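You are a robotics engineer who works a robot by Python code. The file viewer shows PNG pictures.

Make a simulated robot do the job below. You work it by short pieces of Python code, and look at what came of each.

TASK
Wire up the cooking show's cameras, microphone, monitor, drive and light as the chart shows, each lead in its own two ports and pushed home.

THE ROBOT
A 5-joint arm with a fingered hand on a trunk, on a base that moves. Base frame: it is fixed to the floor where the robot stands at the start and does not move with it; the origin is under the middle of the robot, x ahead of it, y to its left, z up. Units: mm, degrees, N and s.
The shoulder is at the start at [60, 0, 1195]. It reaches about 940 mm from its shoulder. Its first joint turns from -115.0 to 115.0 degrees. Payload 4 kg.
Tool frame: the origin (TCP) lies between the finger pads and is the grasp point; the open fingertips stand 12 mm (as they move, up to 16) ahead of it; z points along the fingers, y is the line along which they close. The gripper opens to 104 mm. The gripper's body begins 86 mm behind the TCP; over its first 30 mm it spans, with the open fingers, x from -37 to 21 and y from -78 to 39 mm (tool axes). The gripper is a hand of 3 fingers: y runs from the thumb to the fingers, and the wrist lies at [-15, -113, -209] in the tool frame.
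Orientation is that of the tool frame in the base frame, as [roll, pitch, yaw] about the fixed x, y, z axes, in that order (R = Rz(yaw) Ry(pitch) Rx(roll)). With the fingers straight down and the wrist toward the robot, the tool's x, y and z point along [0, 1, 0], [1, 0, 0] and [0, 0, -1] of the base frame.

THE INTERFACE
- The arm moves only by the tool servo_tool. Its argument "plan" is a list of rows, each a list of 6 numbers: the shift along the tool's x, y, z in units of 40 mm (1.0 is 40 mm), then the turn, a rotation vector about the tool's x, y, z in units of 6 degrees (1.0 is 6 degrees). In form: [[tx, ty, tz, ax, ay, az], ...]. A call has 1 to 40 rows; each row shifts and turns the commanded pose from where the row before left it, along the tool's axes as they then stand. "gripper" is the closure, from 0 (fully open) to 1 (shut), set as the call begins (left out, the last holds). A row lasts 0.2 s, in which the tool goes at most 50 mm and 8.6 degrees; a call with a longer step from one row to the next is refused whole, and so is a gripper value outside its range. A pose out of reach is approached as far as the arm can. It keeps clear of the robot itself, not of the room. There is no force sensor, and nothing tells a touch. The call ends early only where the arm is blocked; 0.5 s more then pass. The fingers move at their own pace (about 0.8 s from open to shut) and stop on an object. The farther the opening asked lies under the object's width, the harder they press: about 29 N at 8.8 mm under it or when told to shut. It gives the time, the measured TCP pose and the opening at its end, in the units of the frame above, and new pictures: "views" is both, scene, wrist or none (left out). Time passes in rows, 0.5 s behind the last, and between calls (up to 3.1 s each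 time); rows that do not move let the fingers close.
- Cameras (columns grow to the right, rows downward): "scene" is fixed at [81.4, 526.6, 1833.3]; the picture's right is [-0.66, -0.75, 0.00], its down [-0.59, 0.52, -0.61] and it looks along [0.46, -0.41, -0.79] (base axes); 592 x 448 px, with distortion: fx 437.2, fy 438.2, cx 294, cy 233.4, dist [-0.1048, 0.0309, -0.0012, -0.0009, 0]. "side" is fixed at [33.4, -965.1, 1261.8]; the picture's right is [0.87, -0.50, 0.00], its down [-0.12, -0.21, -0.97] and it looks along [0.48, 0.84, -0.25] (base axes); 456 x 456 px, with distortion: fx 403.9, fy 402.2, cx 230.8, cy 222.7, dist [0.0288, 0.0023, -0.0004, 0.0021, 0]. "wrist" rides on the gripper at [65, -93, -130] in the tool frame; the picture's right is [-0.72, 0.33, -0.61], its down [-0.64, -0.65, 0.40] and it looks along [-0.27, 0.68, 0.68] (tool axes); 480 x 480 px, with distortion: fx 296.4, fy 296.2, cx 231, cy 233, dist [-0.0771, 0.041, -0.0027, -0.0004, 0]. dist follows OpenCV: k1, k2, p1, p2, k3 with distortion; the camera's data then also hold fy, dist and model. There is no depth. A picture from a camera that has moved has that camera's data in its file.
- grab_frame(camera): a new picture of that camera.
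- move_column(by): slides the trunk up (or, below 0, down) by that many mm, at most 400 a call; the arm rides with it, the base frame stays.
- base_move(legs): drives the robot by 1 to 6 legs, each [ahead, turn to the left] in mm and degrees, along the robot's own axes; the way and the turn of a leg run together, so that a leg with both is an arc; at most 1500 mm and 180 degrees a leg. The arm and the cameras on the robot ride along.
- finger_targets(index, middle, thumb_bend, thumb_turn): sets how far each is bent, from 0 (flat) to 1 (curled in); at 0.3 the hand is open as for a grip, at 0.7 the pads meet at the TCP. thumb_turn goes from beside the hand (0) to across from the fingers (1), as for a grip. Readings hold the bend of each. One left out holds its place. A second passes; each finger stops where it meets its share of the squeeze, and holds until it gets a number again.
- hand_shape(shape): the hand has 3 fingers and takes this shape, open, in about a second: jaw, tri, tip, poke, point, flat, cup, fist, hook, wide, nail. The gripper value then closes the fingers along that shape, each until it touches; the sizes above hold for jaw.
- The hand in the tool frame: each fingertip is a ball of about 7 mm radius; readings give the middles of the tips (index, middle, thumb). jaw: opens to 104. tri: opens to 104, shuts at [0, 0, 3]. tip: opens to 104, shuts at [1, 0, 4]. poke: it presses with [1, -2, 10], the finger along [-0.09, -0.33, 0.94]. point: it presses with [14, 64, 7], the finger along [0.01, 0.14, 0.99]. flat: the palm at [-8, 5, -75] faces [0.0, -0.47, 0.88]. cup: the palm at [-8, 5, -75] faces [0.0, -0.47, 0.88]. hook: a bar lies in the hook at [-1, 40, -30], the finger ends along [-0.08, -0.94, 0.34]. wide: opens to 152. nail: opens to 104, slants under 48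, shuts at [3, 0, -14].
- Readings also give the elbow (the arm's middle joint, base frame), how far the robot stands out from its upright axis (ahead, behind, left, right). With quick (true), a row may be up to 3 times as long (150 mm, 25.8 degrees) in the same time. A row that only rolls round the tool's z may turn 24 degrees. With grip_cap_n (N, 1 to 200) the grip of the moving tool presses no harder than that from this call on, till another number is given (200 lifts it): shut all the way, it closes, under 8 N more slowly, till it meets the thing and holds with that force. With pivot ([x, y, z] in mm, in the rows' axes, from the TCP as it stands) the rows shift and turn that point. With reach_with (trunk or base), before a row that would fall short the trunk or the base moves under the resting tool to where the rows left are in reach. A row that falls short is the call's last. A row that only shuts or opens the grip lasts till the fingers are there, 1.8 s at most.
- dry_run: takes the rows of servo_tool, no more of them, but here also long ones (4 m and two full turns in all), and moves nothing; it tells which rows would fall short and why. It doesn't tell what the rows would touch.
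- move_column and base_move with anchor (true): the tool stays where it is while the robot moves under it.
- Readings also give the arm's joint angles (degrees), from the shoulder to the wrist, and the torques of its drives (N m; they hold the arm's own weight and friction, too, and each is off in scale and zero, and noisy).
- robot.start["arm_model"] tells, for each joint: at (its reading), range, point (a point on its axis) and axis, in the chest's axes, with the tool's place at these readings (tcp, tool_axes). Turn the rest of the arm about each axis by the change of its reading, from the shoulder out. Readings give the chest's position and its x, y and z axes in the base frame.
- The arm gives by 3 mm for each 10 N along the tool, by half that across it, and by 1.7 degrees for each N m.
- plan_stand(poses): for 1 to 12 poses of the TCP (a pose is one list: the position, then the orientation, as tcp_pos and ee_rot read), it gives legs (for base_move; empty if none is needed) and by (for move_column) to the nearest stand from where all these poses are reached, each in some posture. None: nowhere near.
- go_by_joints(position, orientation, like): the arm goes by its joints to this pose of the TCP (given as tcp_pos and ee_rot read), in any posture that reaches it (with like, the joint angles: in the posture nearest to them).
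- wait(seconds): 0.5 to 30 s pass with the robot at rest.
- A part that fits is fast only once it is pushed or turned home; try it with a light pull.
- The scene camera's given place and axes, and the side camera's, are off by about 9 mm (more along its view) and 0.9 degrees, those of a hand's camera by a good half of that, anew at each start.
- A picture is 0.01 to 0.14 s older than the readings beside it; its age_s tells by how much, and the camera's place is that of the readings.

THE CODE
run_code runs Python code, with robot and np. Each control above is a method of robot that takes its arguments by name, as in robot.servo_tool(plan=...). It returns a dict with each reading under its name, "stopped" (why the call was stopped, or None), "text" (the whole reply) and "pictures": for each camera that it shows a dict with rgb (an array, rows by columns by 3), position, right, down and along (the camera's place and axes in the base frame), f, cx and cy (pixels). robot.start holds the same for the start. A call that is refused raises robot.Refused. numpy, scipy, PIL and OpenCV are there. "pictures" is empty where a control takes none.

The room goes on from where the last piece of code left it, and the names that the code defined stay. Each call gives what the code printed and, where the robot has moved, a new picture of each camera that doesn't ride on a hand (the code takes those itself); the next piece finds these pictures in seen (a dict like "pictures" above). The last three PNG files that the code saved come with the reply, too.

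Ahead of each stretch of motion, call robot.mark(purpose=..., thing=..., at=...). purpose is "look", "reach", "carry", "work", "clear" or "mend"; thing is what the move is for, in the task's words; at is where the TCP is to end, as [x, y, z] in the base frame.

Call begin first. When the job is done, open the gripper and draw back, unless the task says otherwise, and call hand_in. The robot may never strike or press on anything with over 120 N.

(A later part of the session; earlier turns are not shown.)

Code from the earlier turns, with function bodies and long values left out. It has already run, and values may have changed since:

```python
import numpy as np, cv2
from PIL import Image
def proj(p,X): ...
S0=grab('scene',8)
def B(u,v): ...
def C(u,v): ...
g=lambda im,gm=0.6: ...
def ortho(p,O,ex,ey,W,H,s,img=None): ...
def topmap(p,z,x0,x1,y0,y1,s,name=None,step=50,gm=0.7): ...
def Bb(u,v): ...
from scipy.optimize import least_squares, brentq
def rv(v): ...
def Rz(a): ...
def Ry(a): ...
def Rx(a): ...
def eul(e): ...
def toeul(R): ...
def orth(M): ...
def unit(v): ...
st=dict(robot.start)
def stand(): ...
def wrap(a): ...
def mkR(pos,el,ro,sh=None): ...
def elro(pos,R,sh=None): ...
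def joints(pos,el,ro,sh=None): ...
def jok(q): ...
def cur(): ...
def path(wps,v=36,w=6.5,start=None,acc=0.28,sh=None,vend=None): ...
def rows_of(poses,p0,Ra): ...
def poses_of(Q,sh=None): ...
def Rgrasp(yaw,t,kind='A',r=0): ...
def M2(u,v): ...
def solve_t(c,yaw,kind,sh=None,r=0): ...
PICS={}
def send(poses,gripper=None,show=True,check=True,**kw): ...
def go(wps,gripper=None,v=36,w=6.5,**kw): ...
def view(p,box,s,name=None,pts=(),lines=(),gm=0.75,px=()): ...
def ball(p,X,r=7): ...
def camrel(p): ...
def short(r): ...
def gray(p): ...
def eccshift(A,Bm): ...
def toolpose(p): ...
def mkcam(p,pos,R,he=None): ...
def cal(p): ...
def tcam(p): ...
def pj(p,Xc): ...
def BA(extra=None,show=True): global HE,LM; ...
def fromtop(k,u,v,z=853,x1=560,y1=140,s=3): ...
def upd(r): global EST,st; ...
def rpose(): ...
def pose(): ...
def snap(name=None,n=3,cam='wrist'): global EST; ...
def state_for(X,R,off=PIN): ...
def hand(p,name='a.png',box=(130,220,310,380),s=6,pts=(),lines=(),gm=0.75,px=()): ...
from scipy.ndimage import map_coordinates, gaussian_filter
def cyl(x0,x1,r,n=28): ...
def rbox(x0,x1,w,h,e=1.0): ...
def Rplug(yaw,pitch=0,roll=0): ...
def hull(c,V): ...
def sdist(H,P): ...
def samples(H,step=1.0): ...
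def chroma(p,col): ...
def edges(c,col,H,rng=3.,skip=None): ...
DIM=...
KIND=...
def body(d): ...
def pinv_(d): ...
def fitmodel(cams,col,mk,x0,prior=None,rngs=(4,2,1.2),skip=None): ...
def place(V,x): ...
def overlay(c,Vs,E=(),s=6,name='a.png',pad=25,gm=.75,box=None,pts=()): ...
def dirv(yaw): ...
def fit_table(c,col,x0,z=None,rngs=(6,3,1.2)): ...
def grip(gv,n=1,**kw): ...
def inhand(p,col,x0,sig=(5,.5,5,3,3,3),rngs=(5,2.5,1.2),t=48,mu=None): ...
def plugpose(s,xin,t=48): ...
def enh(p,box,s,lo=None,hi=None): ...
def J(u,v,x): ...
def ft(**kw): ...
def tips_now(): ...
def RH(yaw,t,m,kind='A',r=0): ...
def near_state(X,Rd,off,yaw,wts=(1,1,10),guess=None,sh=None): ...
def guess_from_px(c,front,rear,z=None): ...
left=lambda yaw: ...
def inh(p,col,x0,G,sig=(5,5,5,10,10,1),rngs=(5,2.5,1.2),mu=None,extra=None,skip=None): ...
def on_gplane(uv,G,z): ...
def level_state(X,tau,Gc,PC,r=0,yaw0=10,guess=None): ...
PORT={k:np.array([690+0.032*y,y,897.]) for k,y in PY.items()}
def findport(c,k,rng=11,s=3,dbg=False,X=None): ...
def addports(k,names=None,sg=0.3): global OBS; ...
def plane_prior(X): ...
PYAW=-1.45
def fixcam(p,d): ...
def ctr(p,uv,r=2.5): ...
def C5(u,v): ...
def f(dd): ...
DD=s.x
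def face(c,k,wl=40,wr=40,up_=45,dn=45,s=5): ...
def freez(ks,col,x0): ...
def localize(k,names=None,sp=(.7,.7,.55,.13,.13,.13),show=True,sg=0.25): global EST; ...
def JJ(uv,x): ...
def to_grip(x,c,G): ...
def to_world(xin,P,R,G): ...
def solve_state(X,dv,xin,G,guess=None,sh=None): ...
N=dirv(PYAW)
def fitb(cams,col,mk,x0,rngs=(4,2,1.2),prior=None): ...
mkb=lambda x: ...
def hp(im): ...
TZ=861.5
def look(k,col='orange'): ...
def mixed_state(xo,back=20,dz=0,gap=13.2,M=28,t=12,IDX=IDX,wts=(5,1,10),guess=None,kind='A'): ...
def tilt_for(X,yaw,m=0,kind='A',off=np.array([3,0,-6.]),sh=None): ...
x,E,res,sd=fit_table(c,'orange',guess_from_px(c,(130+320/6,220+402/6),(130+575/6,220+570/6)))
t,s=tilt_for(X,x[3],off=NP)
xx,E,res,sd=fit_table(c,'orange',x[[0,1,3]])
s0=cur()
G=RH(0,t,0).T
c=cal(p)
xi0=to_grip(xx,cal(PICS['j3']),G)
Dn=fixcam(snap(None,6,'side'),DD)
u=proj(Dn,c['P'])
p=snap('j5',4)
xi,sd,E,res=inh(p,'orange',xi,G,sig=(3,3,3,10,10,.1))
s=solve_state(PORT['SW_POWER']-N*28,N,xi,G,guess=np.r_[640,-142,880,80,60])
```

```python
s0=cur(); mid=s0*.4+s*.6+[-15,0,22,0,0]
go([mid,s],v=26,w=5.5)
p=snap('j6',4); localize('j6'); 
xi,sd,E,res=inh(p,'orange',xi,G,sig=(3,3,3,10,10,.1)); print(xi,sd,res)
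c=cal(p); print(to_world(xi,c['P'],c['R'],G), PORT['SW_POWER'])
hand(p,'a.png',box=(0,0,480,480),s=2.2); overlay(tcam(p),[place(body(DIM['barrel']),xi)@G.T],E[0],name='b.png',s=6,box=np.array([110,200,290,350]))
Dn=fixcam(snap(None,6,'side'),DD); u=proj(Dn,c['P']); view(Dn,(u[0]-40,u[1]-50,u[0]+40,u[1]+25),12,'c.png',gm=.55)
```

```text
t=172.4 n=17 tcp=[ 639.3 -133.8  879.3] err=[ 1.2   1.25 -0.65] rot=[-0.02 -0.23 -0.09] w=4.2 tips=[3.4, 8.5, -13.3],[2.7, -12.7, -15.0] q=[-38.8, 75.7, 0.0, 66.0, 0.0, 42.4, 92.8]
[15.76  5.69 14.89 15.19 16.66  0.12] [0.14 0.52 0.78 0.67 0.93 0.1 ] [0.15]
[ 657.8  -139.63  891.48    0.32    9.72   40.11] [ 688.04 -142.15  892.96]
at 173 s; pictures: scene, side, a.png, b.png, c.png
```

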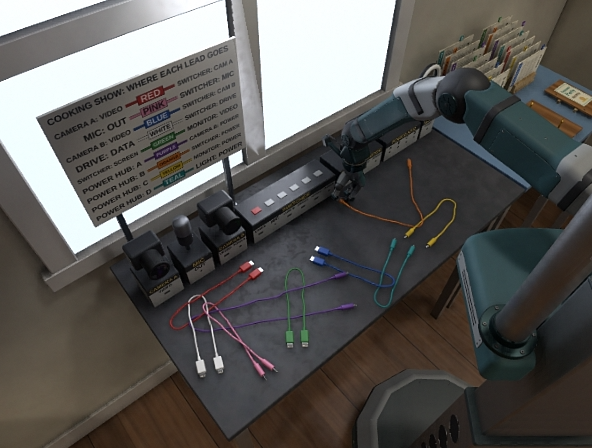

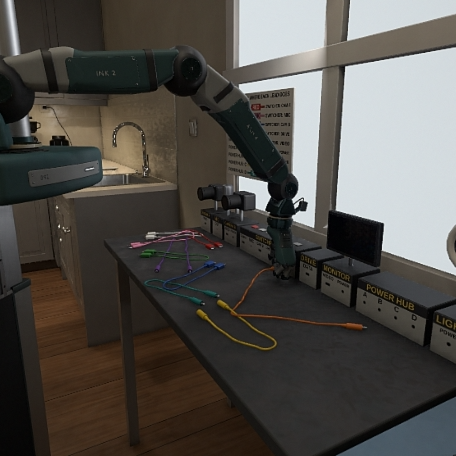

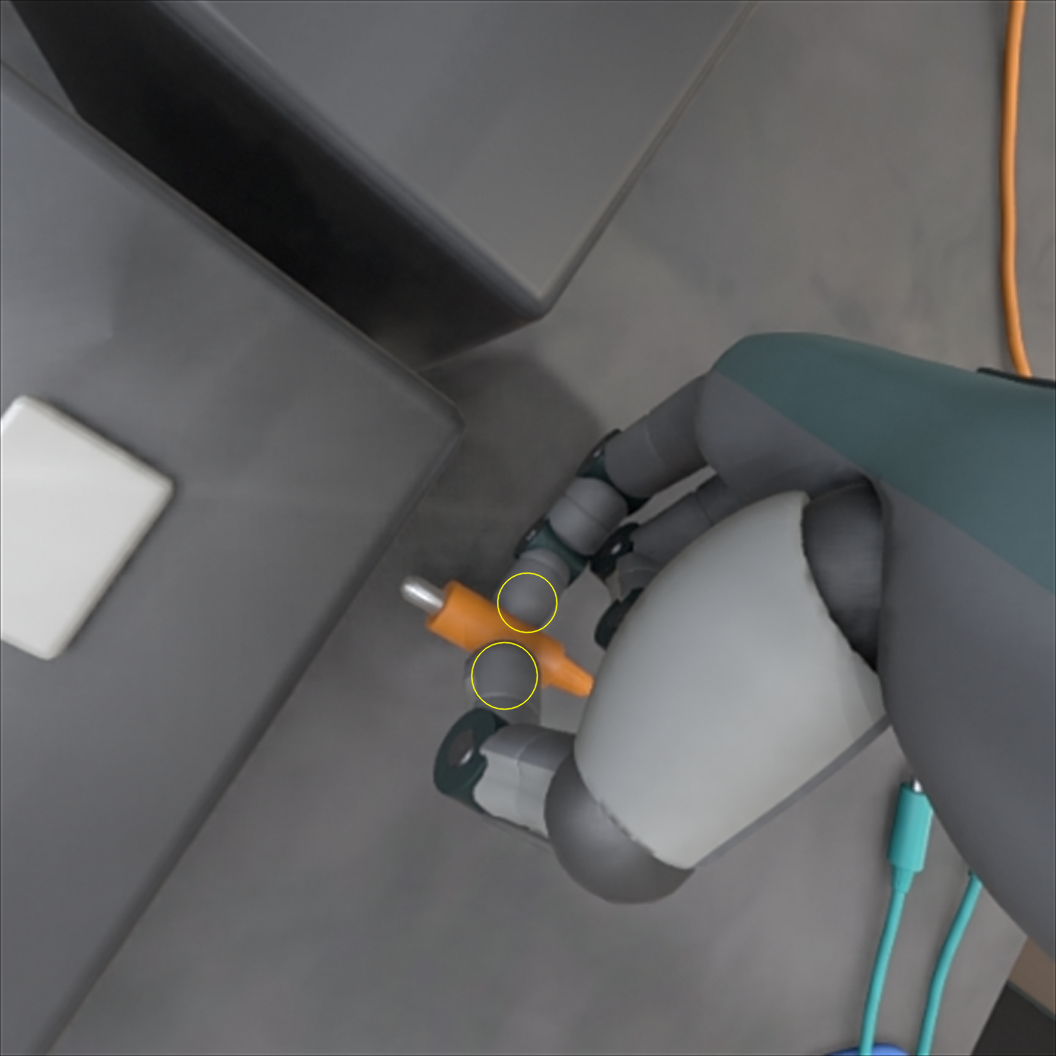

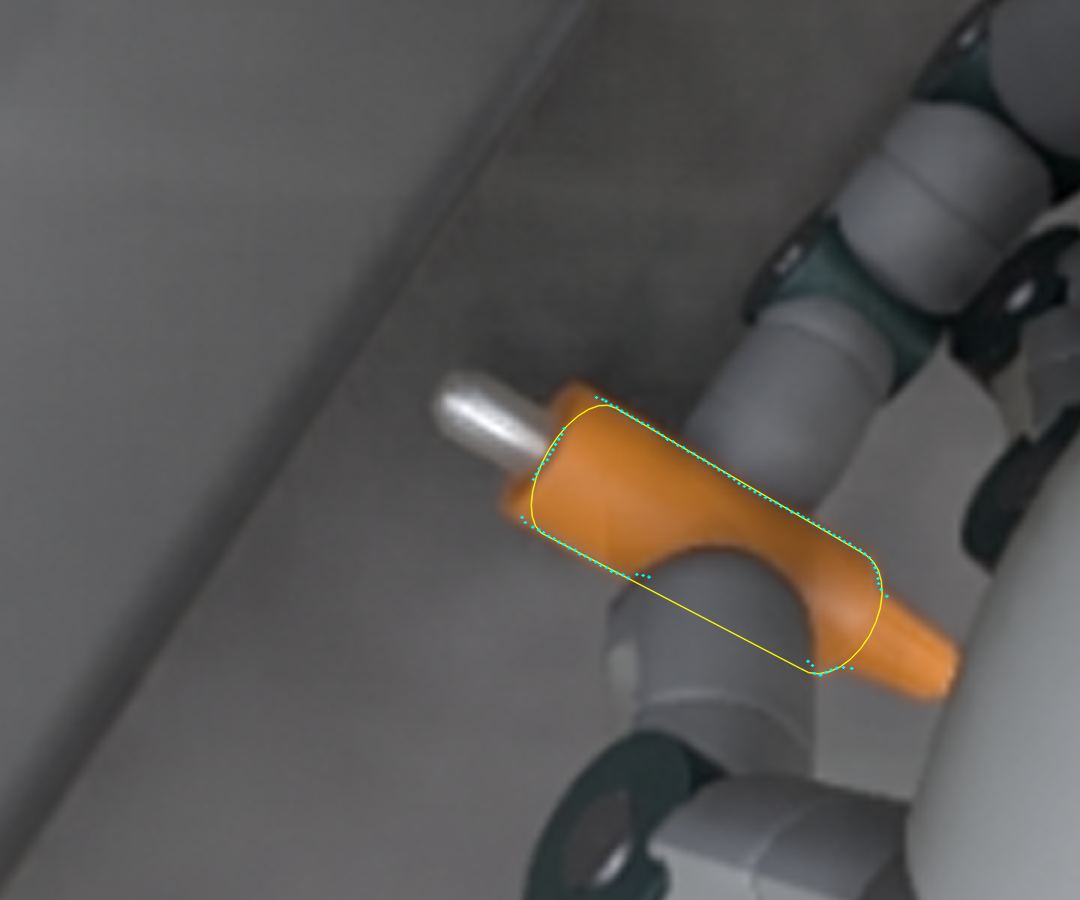

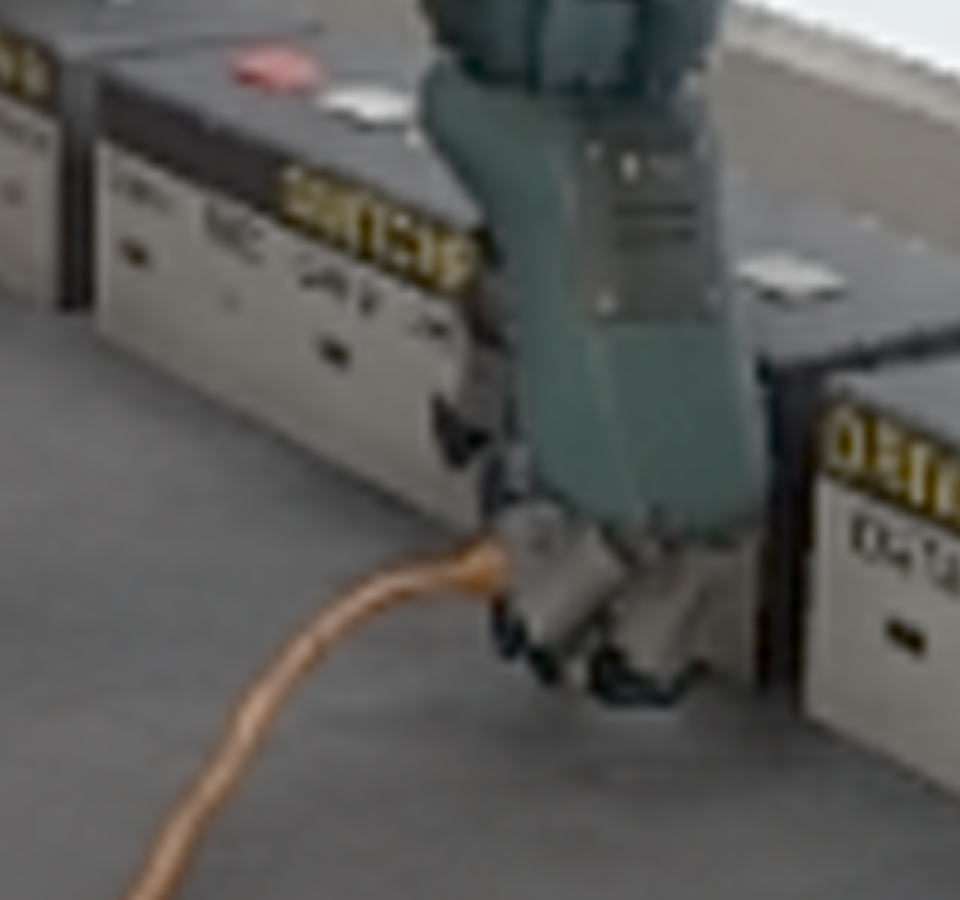

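```python
def cone(x0,x1,r0,r1,n=24):
    t=np.linspace(0,2*np.pi,n,endpoint=False); return np.array([[x,r*np.cos(a),r*np.sin(a)] for x,r in ((x0,r0),(x1,r1)) for a in t])
def parts(d):
    L=d['L']; rel=cone(-L,-L-d.get('Lr',10),d.get('r0',3.7),d.get('r1',2.7))
    if 'r' in d:
        pr=d['pr']; pin=np.vstack([cone(0,d['pin']-pr*.8,pr,pr),cone(d['pin']-pr*.3,d['pin'],pr*.8,pr*.35)])
    else: pin=np.array([[x,sy*d['pw']/2,sz*d['ph']/2] for x in (0,d['pin']) for sy in(-1,1) for sz in(-1,1)])
    return body(d),rel,pin
def region(c,Vs):
    Hs=[hull(c,V) for V in Vs]
    ax=Vs[2].mean(0)-Vs[0].mean(0); fr=Vs[2][np.argmin(Vs[2]@ax)]; seen=(c['position']-fr)@ax>0
    def f(P):
        s=np.minimum(sdist(Hs[0],P),sdist(Hs[1],P)); return np.maximum(s,-sdist(Hs[2],P)) if seen else s
    return Hs,f,seen
def edges2(c,col,P,Nn,rng):
    m=chroma(c,col); ts=np.arange(-rng-2.5,rng+2.51,.25); U=P[:,None]+Nn[:,None]*ts[None,:,None]
    pr=map_coordinates(m,[U[...,1],U[...,0]],order=1,mode='nearest'); out=[]; thr=35 if col=='white' else 14
    for k in range(len(P)):
        v=pr[k]; gr=v[8:]-v[:-8]; j=int(np.argmin(gr[6:-6]))+10
        hi,lo=v[max(j-8,0):j-5].mean(),v[j+6:j+9].mean()
        if hi-lo<thr or (col!='white' and lo>0.45*hi+3): continue
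        mid=(hi+lo)/2; cr=[i for i in range(j-6,j+6) if v[i]>=mid>v[i+1]]
        if cr: i=cr[0]; out.append(P[k]+Nn[k]*(ts[i]+.25*(v[i]-mid)/(v[i]-v[i+1])))
    return np.array(out).reshape(-1,2)
def outline(c,col,Vs,rng,skip=None):
    Hs,f,seen=region(c,Vs); Ps=[];Ns=[]
    for i,H in enumerate(Hs):
        if i==2 and not seen: continue
        P,Nn=samples(H,.8); ok=np.abs(f(P))<.05
        if i==1: ok&=np.linalg.norm(P-proj(c,Vs[1][24:].mean(0)),axis=1)>1.25*np.linalg.norm(np.diff(proj(c,Vs[1][[24,36]]),axis=0))/2+3
        if skip is not None: ok&=~skip(P)
        Ps.append(P[ok]); Ns.append(Nn[ok]*(-1 if i==2 else 1))
    return edges2(c,col,np.vstack(Ps),np.vstack(Ns),rng)
def fit2(cams,col,mk,x0,prior=None,rngs=(4,2,1.2),skips=None):
    x=np.array(x0,float); skips=skips or [None]*len(cams)
    for rng in rngs:
        E=[outline(c,col,Vs,rng,sk) for c,Vs,sk in zip(cams,mk(x),skips)]
        def f(x):
            r=np.concatenate([region(c,Vs)[1](e)/0.5 for c,Vs,e in zip(cams,mk(x),E) if len(e)]); r=np.sign(r)*np.sqrt(np.log1p(r*r/(1+(rng>2)*3)))
            return np.r_[r,prior(x)] if prior else r
        s=least_squares(f,x); x=s.x
    sd=np.sqrt(np.diag(np.linalg.pinv(s.jac.T@s.jac)))
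    return x,sd,E,[round(float(np.median(np.abs(region(c,Vs)[1](e)))),2) if len(e) else None for c,Vs,e in zip(cams,mk(x),E)],s.cost
def thumbskip(c,p,r=9.3):
    H=hull(c,c['P']+(p['tips'][2]+r*SPH)@c['R'].T); return lambda P: sdist(H,P)<1.5
SPH=np.random.RandomState(0).randn(300,3); SPH/=np.linalg.norm(SPH,axis=1)[:,None]
ks=['j2','i2','i1']; cams=[cal(PICS[k]) for k in ks]; x0s=[[478.4,-254.6,52.3],[626.4,-431.2,10.2],[626.9,-431.1,10.1]]
def mk(v):
    d=dict(DIM['barrel'],L=v[0],r=v[1],r0=v[2],r1=v[3],pr=v[4]); return [[place(V,[v[5+3*i],v[6+3*i],TZ+5.75,v[7+3*i],0,0]) for V in parts(d)] for i in range(3)]
v0=np.r_[30,5.75,3.7,2.7,2.75,np.ravel(x0s)]
v,sd,E,res,cost=fit2(cams,'orange',mk,v0,prior=lambda v:(v-v0)/5,rngs=(2,1.2),skips=[thumbskip(c,PICS[k]) for c,k in zip(cams,ks)]); print(v,sd,res)
ims=[overlay(c,Vs,e,s=7,name=None,pad=8) for c,Vs,e in zip(cams,mk(v),E)]
h=max(i.shape[0] for i in ims); Image.fromarray(np.hstack([np.pad(i,((0,h-i.shape[0]),(0,0),(0,0))) for i in ims[:2]])).save('a.png')
```

```text
[  29.53    5.85    4.16    2.56    2.76  478.33 -254.6    52.85  626.71 -431.16   10.04  626.89 -431.11   10.21] [0.08 0.01 0.11 0.17 0.11 0.05 0.05 0.14 0.05 0.04 0.15 0.05 0.04 0.13] [0.11, 0.07, 0.06]
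at 173 s; pictures: a.png
```

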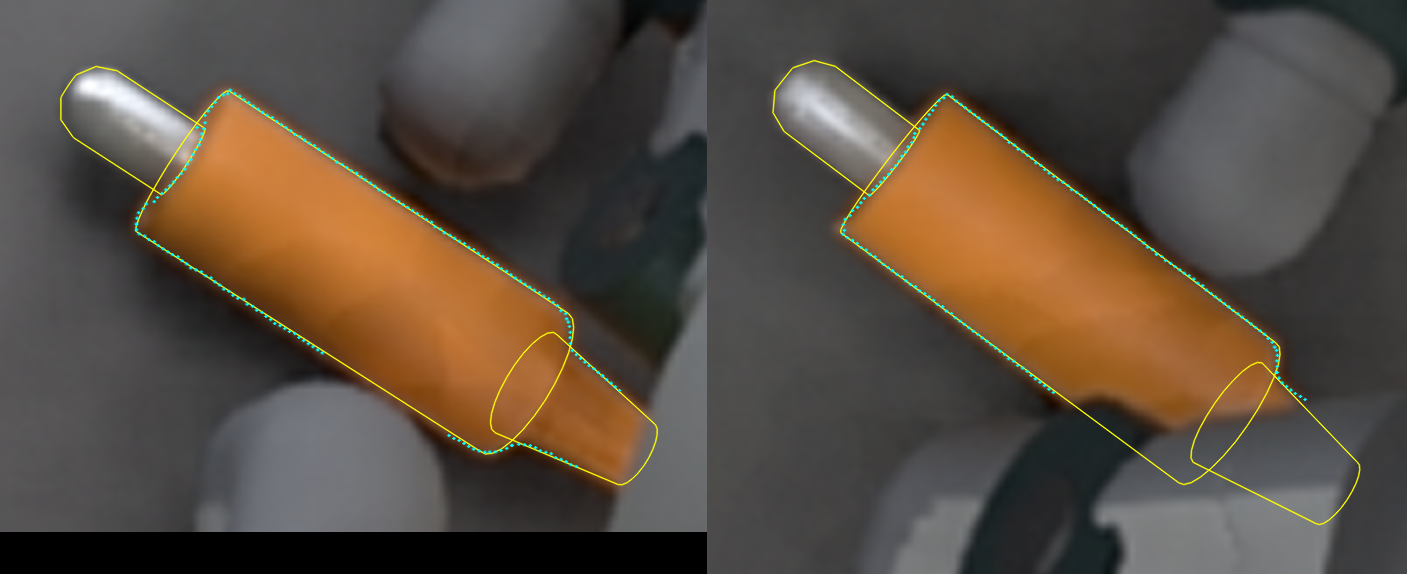

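```python
DIM['barrel'].update(L=29.6,r=5.85,r0=4.1,r1=2.7)
def inh2(p,col,x0,G,sig=(5,5,5,15,15,.1),rngs=(5,2.5,1.2),tipw=0.8,mu=None):
    c=tcam(p); Ps=parts(DIM[KIND[col]]); x0=np.array(x0,float); mu=x0 if mu is None else np.array(mu,float); T=p['tips'][[0,2]]@G
    def pr(x):
        q=(T-x[:3])@Rplug(*x[3:6]); return np.r_[(x-mu)/sig,(q[0,1]+q[1,1])/2/tipw]
    x,sd,E,res,cost=fit2([c],col,lambda x:[[place(V,x)@G.T for V in Ps]],x0,prior=pr,rngs=rngs,skips=[thumbskip(c,p)])
    return x,sd,E[0],res,(T-x[:3])@Rplug(*x[3:6])
def showin(p,col,x,E,G,name=None,s=6,box=(140,230,290,340)):
    return overlay(tcam(p),[place(V,x)@G.T for V in parts(DIM[KIND[col]])],E,s=s,name=name,box=np.array(box))
ims=[]
for k in ['j3','j4','j5','j6']:
    x_,sd,E,res,q=inh2(PICS[k],'orange',[18.5,4,15.5,4,5,0],G); print(k,x_,sd,res,q.ravel()); ims.append(showin(PICS[k],'orange',x_,E,G,s=5))
Image.fromarray(np.vstack([np.hstack(ims[:2]),np.hstack(ims[2:])])).save('a.png')
xi=x_; c=cal(PICS['j6']); print(to_world(xi,c['P'],c['R'],G), PORT['SW_POWER'])
```

```text
j3 [18.21  1.53 13.96 -0.58  0.14  0.  ] [0.09 0.32 0.44 0.53 0.73 0.1 ] [0.05] [-17.76 -13.71   0.59 -18.46  13.08   2.34]
j4 [18.56  4.45 14.61  2.79  4.77  0.  ] [0.08 0.3  0.44 0.43 0.61 0.1 ] [0.1] [-18.31 -12.07   0.61 -17.73  11.33   1.96]
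j5 [18.64  3.89 14.52  3.57  5.    0.  ] [0.09 0.32 0.46 0.44 0.61 0.1 ] [0.09] [-18.51 -11.26   0.79 -18.06   9.97   2.3 ]
j6 [18.61  4.11 12.31  6.16  4.41 -0.  ] [0.09 0.33 0.48 0.44 0.63 0.1 ] [0.09] [-18.82 -10.63   2.84 -17.43  10.56   4.28]
[ 659.93 -139.34  887.92    1.14   -5.38   38.29] [ 688.04 -142.15  892.96]
at 173 s; pictures: a.png
```

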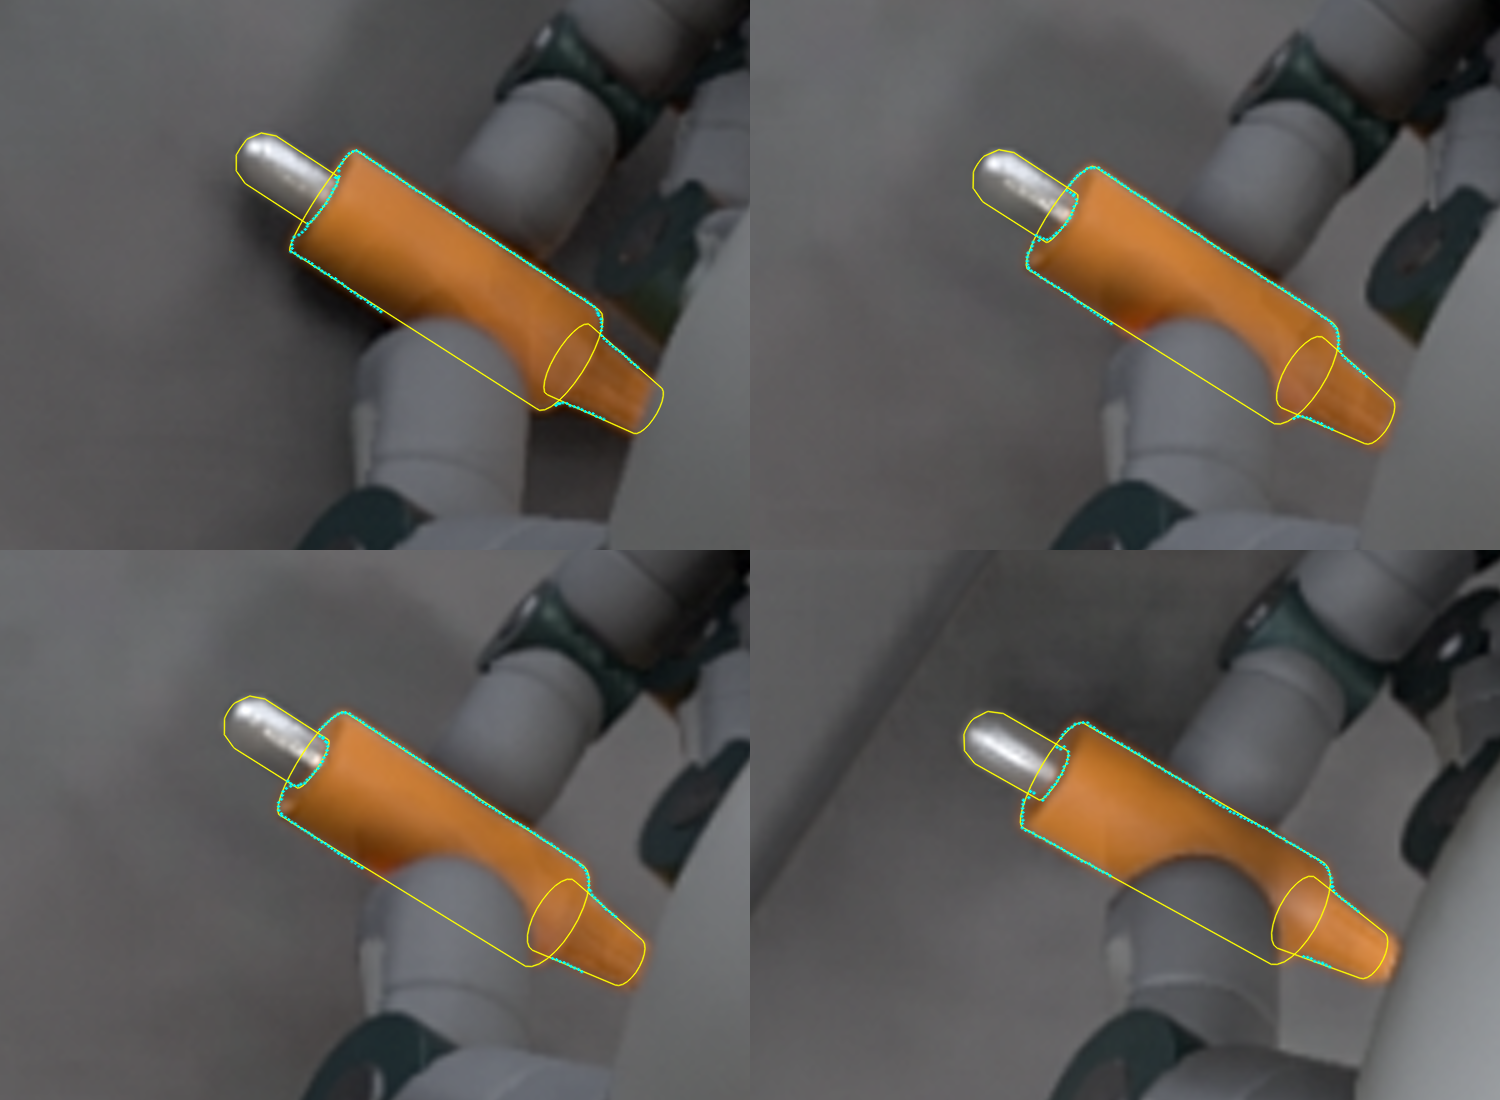

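```python
xi2=xi+[0,0,-0.4,0,0,0]
s=solve_state(PORT['SW_POWER']-N*13,N,xi2,G,guess=cur()); print(s,cur())
go([s],v=12,w=4,grip_cap_n=5)
p=snap('j7',4)
xi,sd,E,res,q=inh2(p,'orange',xi2,G); print(xi,res,q.ravel())
c=cal(p); xw=to_world(xi,c['P'],c['R'],G); print(xw, PORT['SW_POWER'])
showin(p,'orange',xi,E,G,'a.png',box=(110,200,290,350))
Dn=fixcam(snap(None,6,'side'),DD); u=proj(Dn,c['P']); view(Dn,(u[0]-40,u[1]-50,u[0]+40,u[1]+25),12,'c.png',gm=.55)
```

```text
[ 655.37 -136.58  883.45   88.73   95.29] [ 639.17 -134.69  880.04   94.12   92.72]
t=174.4 n=5 tcp=[ 658.2 -135.9  882.7] err=[ 2.83  0.68 -0.75] rot=[-0.01 -0.03 -0.18] w=5.0 tips=[3.4, 8.5, -13.3],[3.9, -14.0, -15.0] q=[-38.9, 74.3, 0.0, 68.9, 0.0, 35.4, 95.5]
[18.63  4.06 11.81  4.7   2.68 -0.  ] [0.14] [-18.62 -11.06   2.77 -16.52  11.35   4.43]
[ 676.66 -141.35  891.92   -1.64   -2.19   37.72] [ 688.04 -142.15  892.96]
at 176 s; pictures: scene, side, a.png, c.png
```

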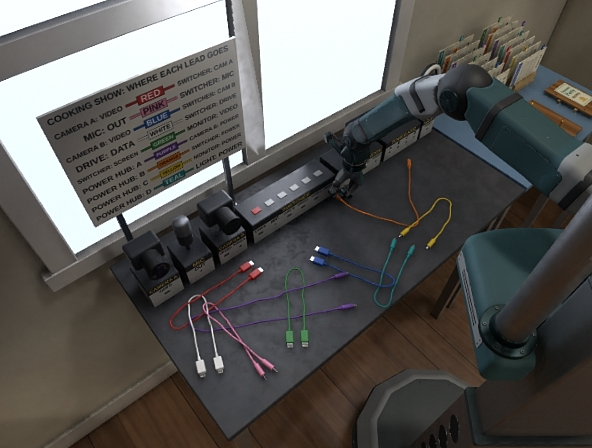

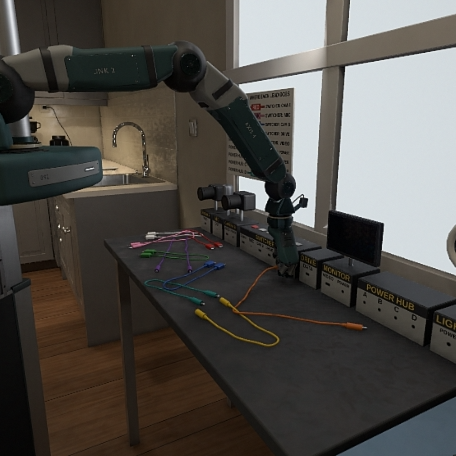

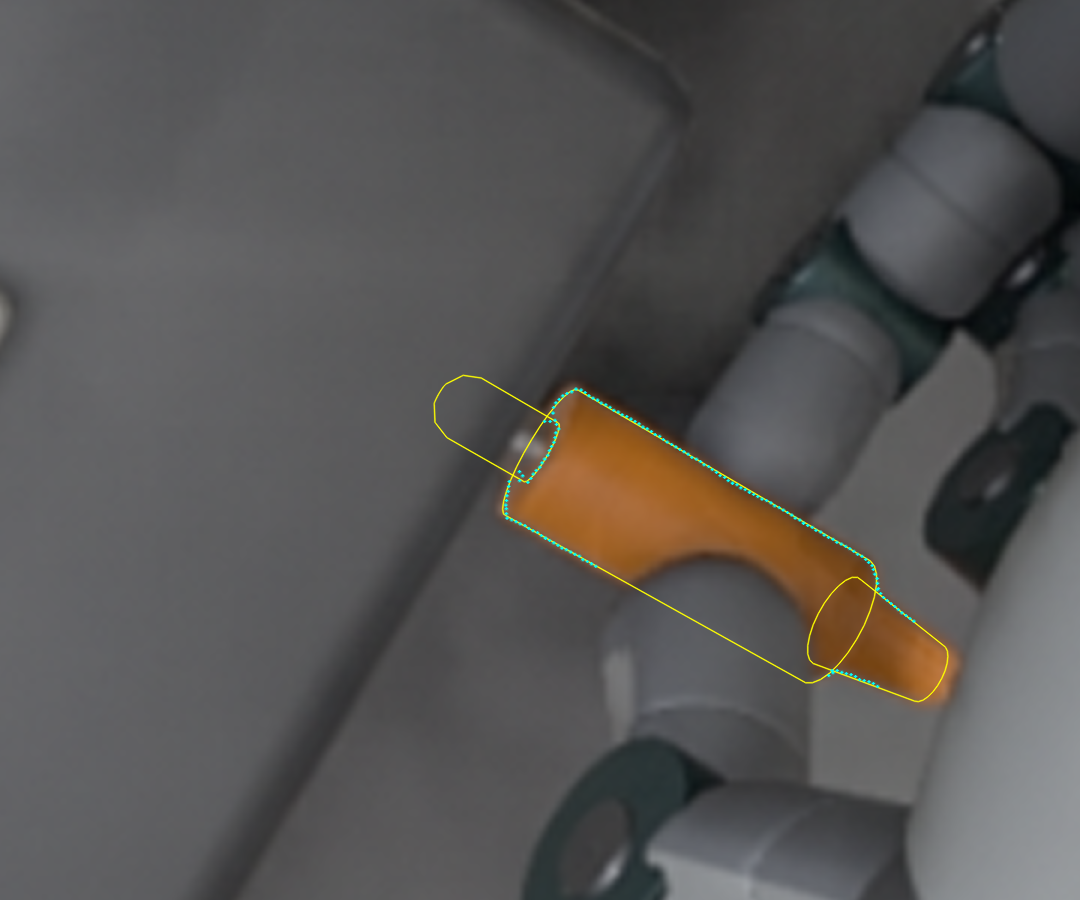

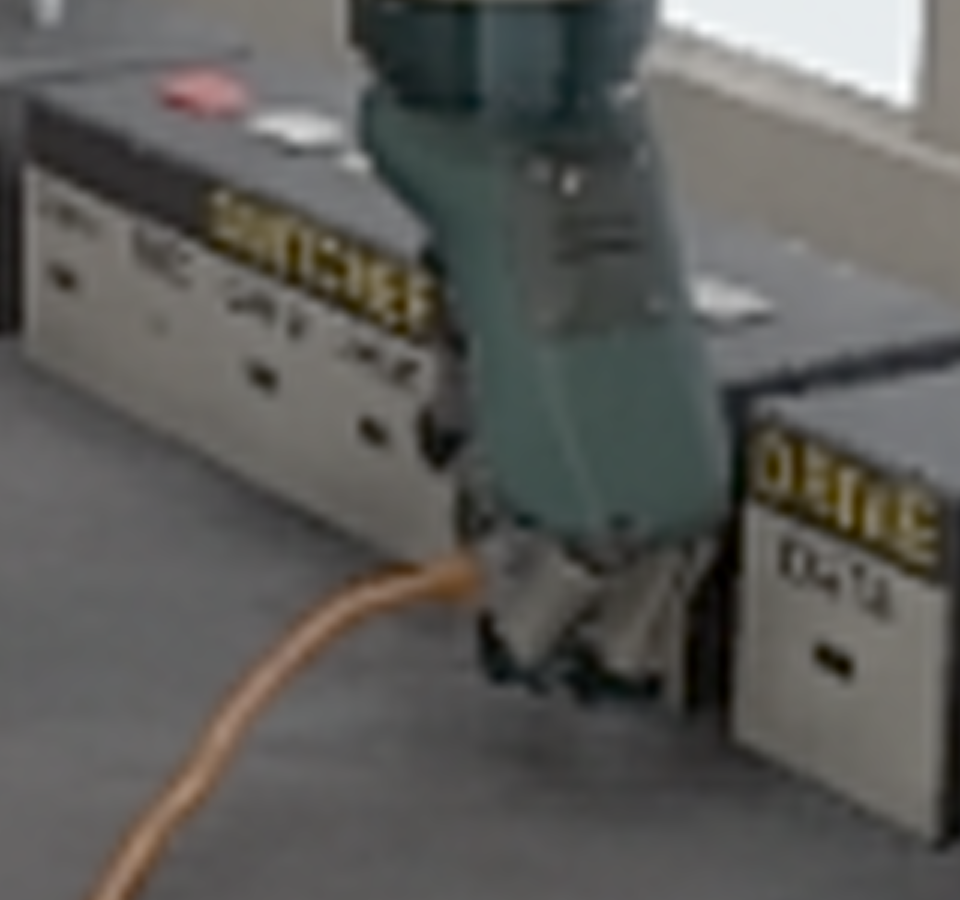

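```python
robot.mark(purpose='work',thing='push orange plug into SWITCHER POWER',at=[670,-137,884])
def tipof(xw,col): return xw[:3]+DIM[KIND[col]]['pin']*Rplug(*xw[3:6])[:,0]
def offs(X,port):
    d=X-PORT[port]; return np.array([d@N,d@left(PYAW),d[2]])
o=offs(tipof(xw,'orange'),'SW_POWER'); print(o)
corr=-o[1]*left(PYAW)-np.array([0,0,o[2]])
P0,R0w=pose()
def shift(ds,**kw):
    s0=cur(); return send(poses_of([s0+np.r_[d,0,0] for d in ds]),**kw)
shift([corr,corr+N*2,corr+N*5,corr+N*8.5,corr+N*12],grip_cap_n=10)
print(st['joint torques'])
p=snap('j8',4)
c=cal(p); print(to_world(xi,c['P'],c['R'],G), PORT['SW_POWER'])
showin(p,'orange',xi,[],G,'a.png',box=(110,200,290,350))
Dn=fixcam(snap(None,6,'side'),DD); u=proj(Dn,c['P']); view(Dn,(u[0]-40,u[1]-50,u[0]+40,u[1]+25),12,'c.png',gm=.55)
```

```text
[-1.9   0.49 -1.4 ]
t=177.4 n=5 tcp=[ 665.9 -136.8  884.1] err=[-3.08  0.09  0.2 ] rot=[-0.01  0.04 -0.1 ] w=4.3 tips=[2.8, 8.5, -13.0],[2.2, -13.7, -15.3] q=[-38.8, 75.7, 0.0, 65.5, 0.0, 37.5, 95.3]
[-0.09, -26.0, 0.27, -7.75, 0.01, -1.46, 0.25]
[ 684.99 -142.89  893.94   -1.67   -2.28   37.77] [ 688.04 -142.15  892.96]
at 177 s; pictures: scene, side, a.png, c.png
```

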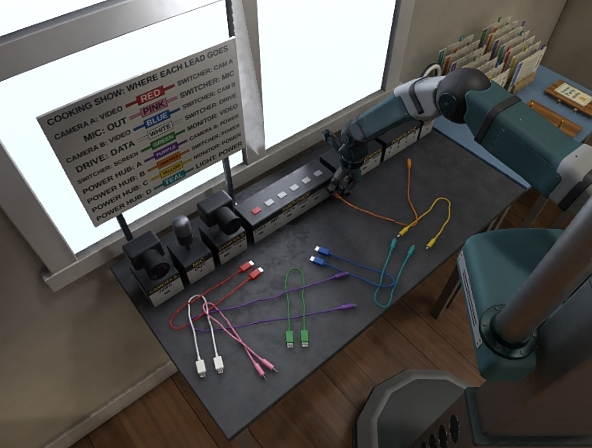

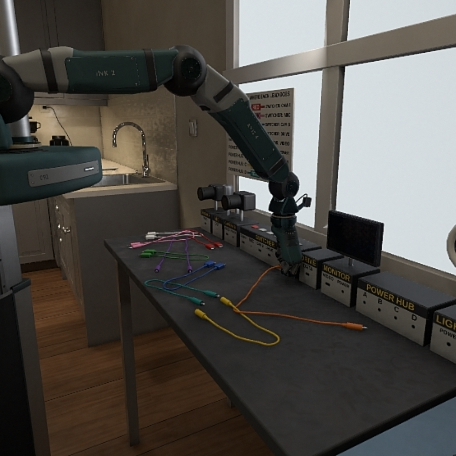

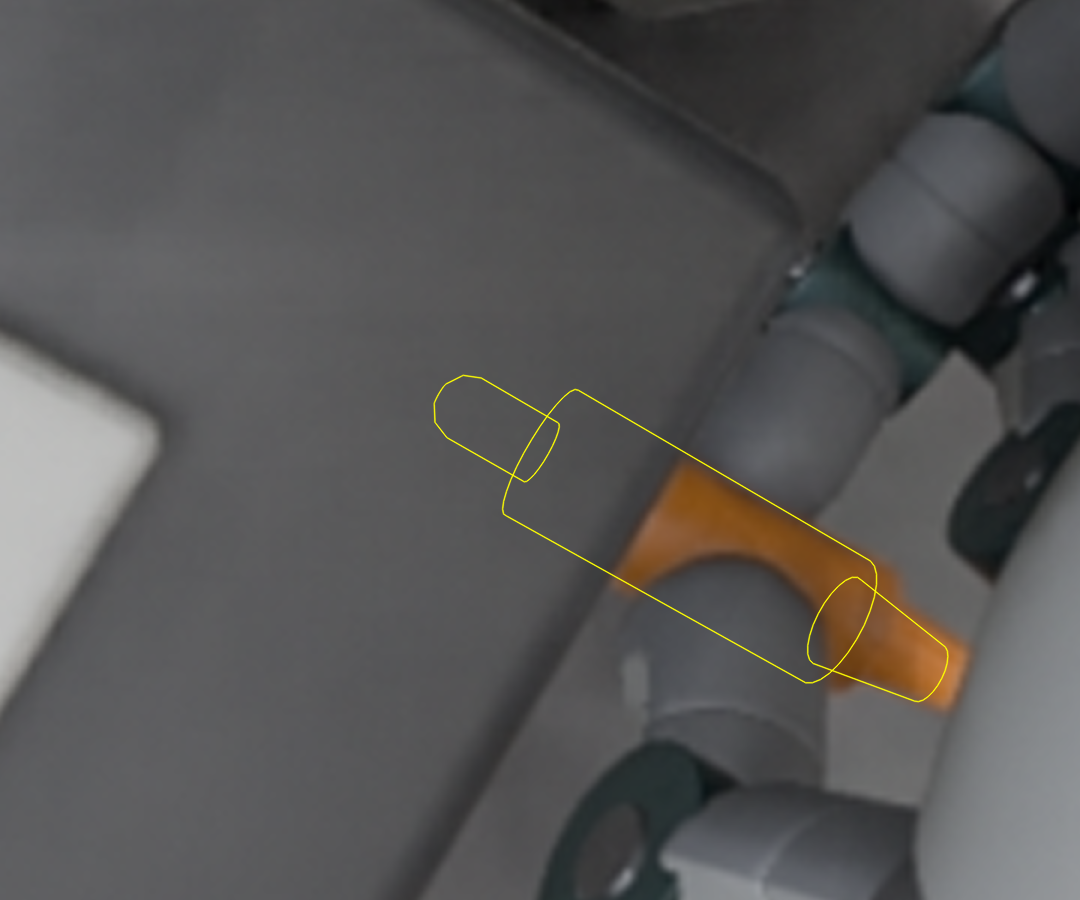

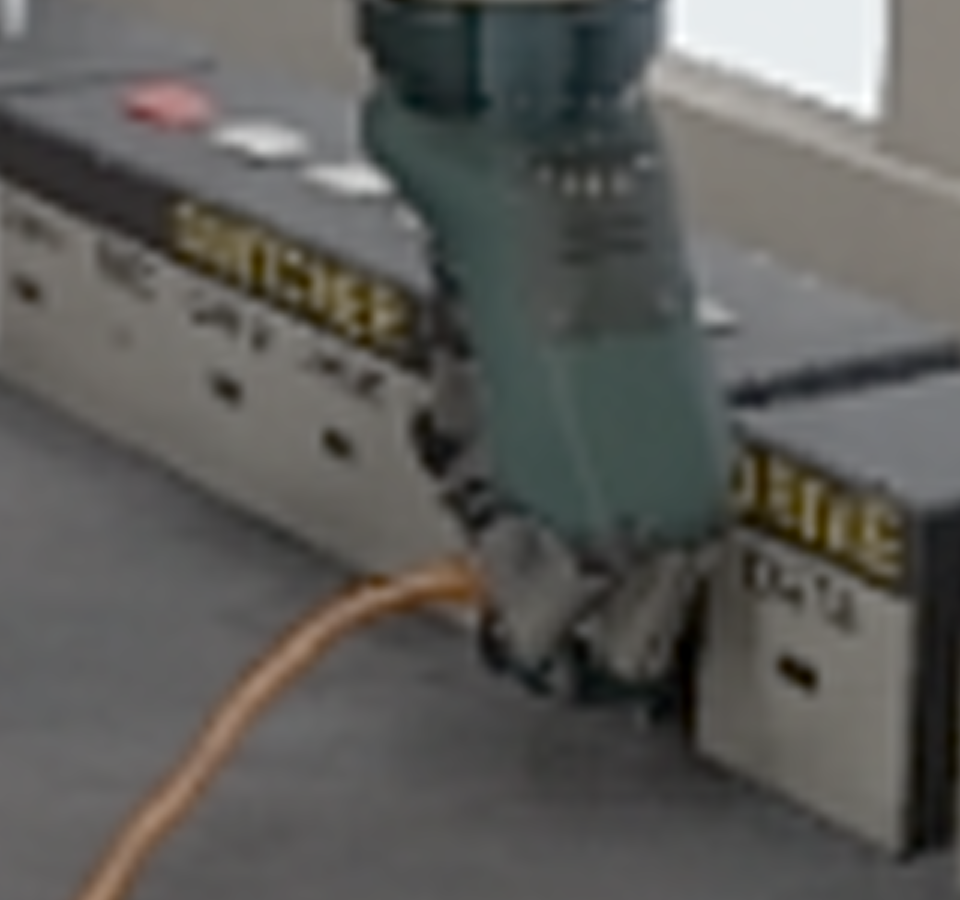

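```python
p=PICS['j8']; c=cal(p)
ct=tcam(p); Ps=parts(DIM['barrel']); 
def boxskip(c):
    e=proj(c,np.array([PORT['SW_POWER']+[0,0,45]+left(PYAW)*k for k in(-30,30)])); d=unit(e[1]-e[0]); n=np.array([d[1],-d[0]]); n*=np.sign((proj(c,c['P'])-e[0])@n); return lambda P:(P-e[0])@n<6
tk=thumbskip(ct,p); bk=boxskip(c)
x8,sd,E,res,cost=fit2([ct],'orange',lambda x:[[place(V,x)@G.T for V in Ps]],xi+[-2,0,0,0,0,0],prior=lambda x:(x-xi)/[5,.7,.7,2,2,.1],skips=[lambda P:tk(P)|bk(P)])
print(x8,sd,res); xw=to_world(x8,c['P'],c['R'],G); print(xw,offs(xw[:3],'SW_POWER'))
a=showin(p,'orange',x8,E[0],G,None,box=(110,200,290,350))
for k in ('j6','j7','j8'):
    cc=cal(PICS[k]); L=[[PORT['SW_POWER']+[0,0,45]+left(PYAW)*k for k in np.linspace(-40,60,6)]]
    ims.append(view(cc,(110,170,260,330),4,lines=L))
Image.fromarray(np.hstack(ims[-3:])).save('b.png'); Image.fromarray(a).save('a.png')
sc=snap(None,10,'scene'); print([k for k in S0], np.abs(sc['position']-S0['position']).max())
u=proj(S0,PORT['SW_POWER']); view(sc,(u[0]-30,u[1]-25,u[0]+30,u[1]+25),16,'c.png',gm=.6,px=[u])
```

```text
[15.76  4.79 11.05  7.9   2.41 -0.  ] [0.35 0.43 0.54 0.8  1.26 0.1 ] [0.1]
[ 682.19 -141.67  894.14    1.02   -0.53   37.98] [-5.86  0.33  1.18]
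['position', 'right', 'down', 'along', 'f', 'cx', 'cy', 'fy', 'dist', 'model', 'age_s', 'rgb', 'f32', 'r'] 0.0
at 177 s; pictures: b.png, a.png, c.png
```

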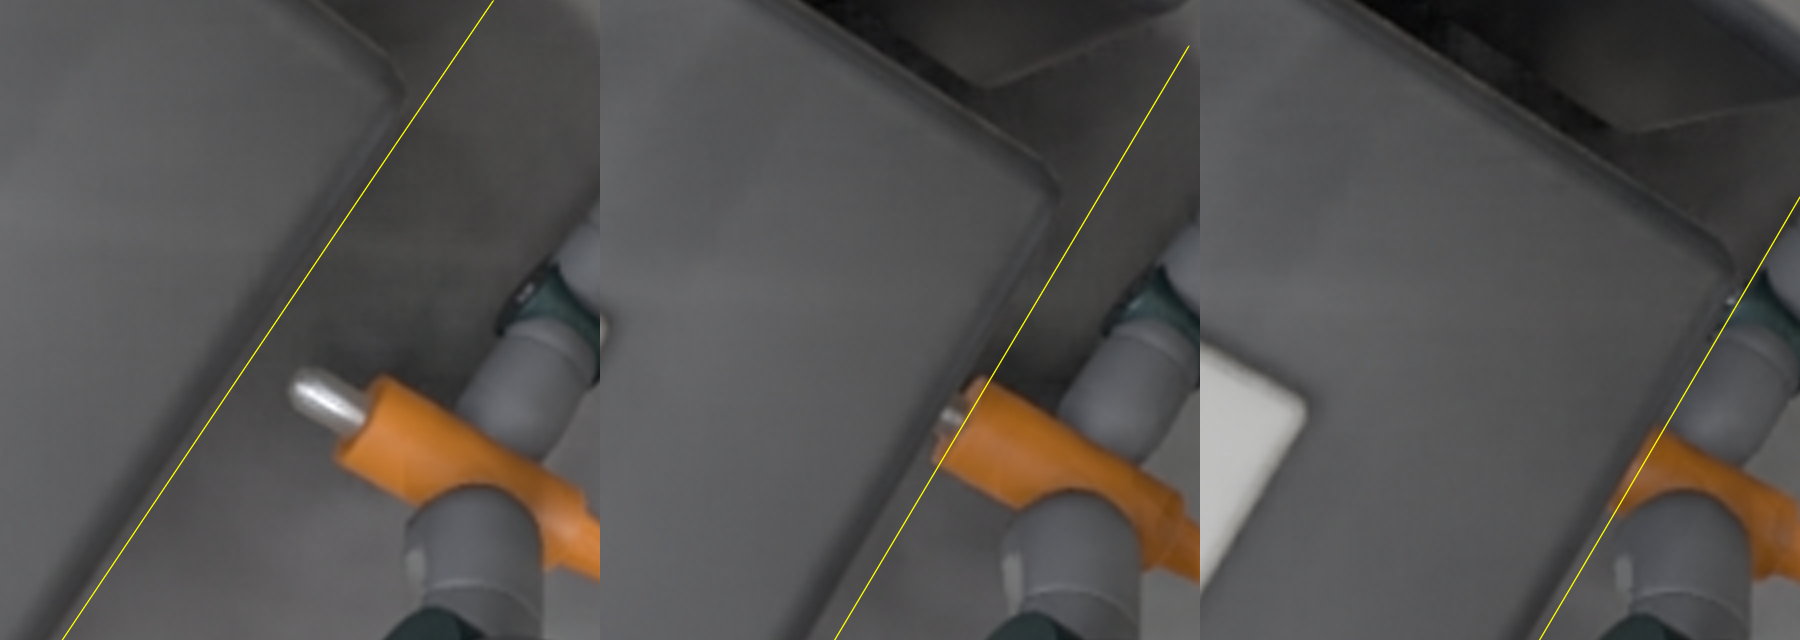

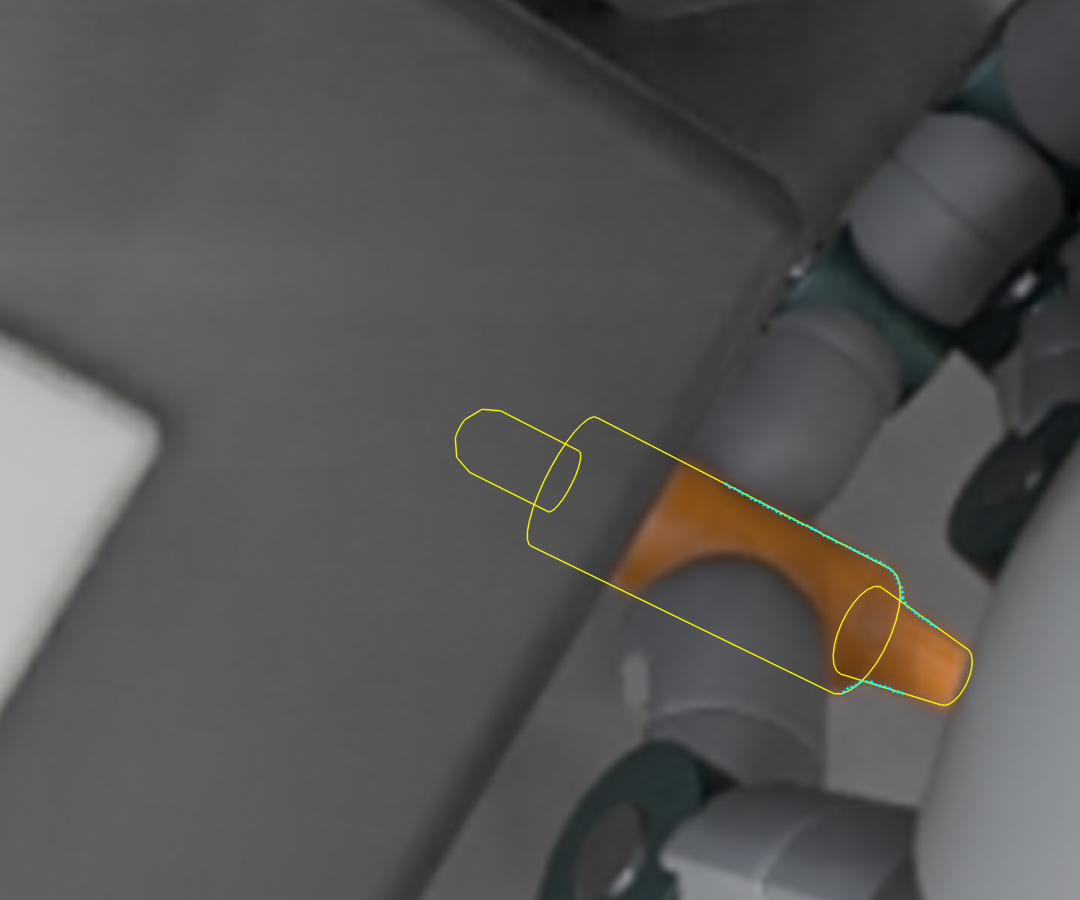

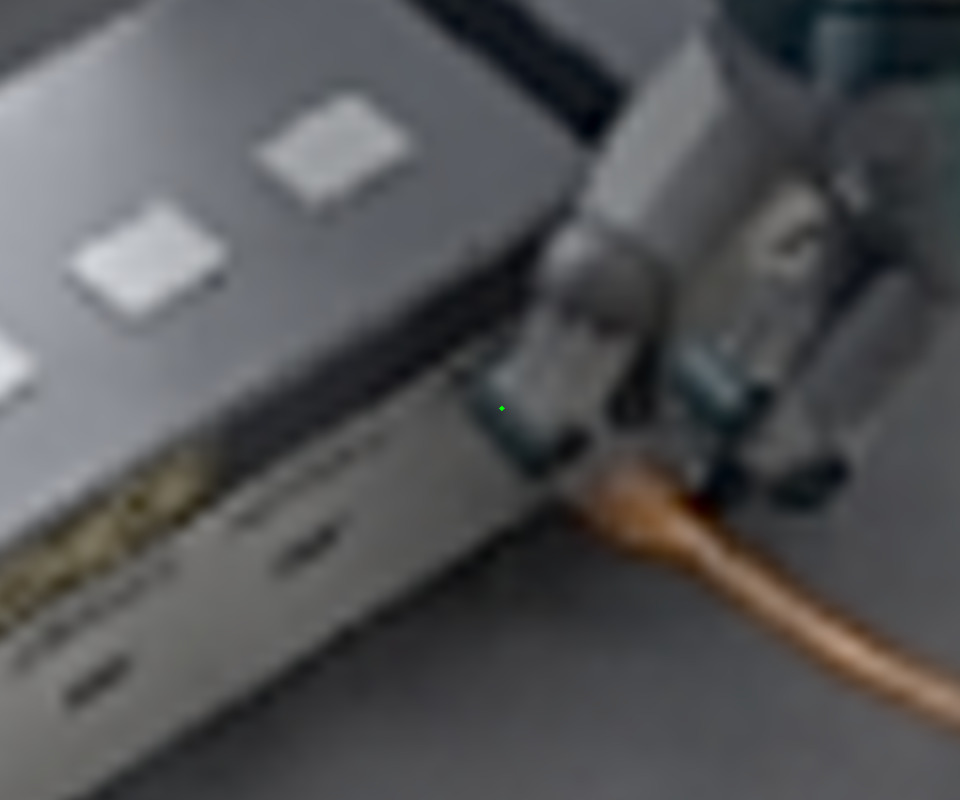

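```python
corr=left(PYAW)*0.7
shift([corr+N*1.5,corr+N*3,corr+N*4.5],grip_cap_n=18)
print(st['joint torques'])
def rearfit(k,x0,port,col='orange',sig=(5,1,1,3,3,.1)):
    p=PICS[k]; c=cal(p); ct=tcam(p); Ps=parts(DIM[KIND[col]])
    e=proj(c,np.array([PORT[port]+[0,0,45]+left(PYAW)*k for k in(-30,30)])); d=unit(e[1]-e[0]); n=np.array([d[1],-d[0]]); n*=np.sign((proj(c,c['P']-N*40)-e[0])@n); tk=thumbskip(ct,p)
    x8,sd,E,res,cost=fit2([ct],col,lambda x:[[place(V,x)@G.T for V in Ps]],x0,prior=lambda x:(x-x0)/sig,skips=[lambda P:tk(P)|((P-e[0])@n<0)])
    xw=to_world(x8,c['P'],c['R'],G); print('in hand',x8,sd,res,'\nworld',xw,offs(xw[:3],port)); return x8,xw,E[0]
p=snap('j9',4)
x9,xw,E=rearfit('j9',x8,'SW_POWER'); showin(p,'orange',x9,E,G,'a.png',box=(110,200,290,350))
c=cal(p);Dn=fixcam(snap(None,6,'side'),DD); u=proj(Dn,c['P']); view(Dn,(u[0]-40,u[1]-50,u[0]+40,u[1]+25),12,'c.png',gm=.55)
```

```text
t=178.3 n=3 tcp=[ 667.9 -136.8  883.4] err=[-1.93  0.24 -1.15] rot=[-0.02 -0.05 -0.15] w=3.7 tips=[5.2, 7.0, -13.0],[2.2, -13.7, -15.3] q=[-38.9, 76.3, 0.0, 64.3, 0.0, 38.2, 95.5]
[-0.27, -27.37, 0.15, -11.02, -0.02, -2.65, 0.42]
in hand [14.81  4.17 11.74  6.26  3.67 -0.  ] [0.42 0.59 0.75 1.01 1.52 0.1 ] [0.11] 
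world [ 683.93 -141.95  893.51   -1.06   -0.52   37.84] [-4.11  0.1   0.55]
at 178 s; pictures: scene, side, a.png, c.png
```

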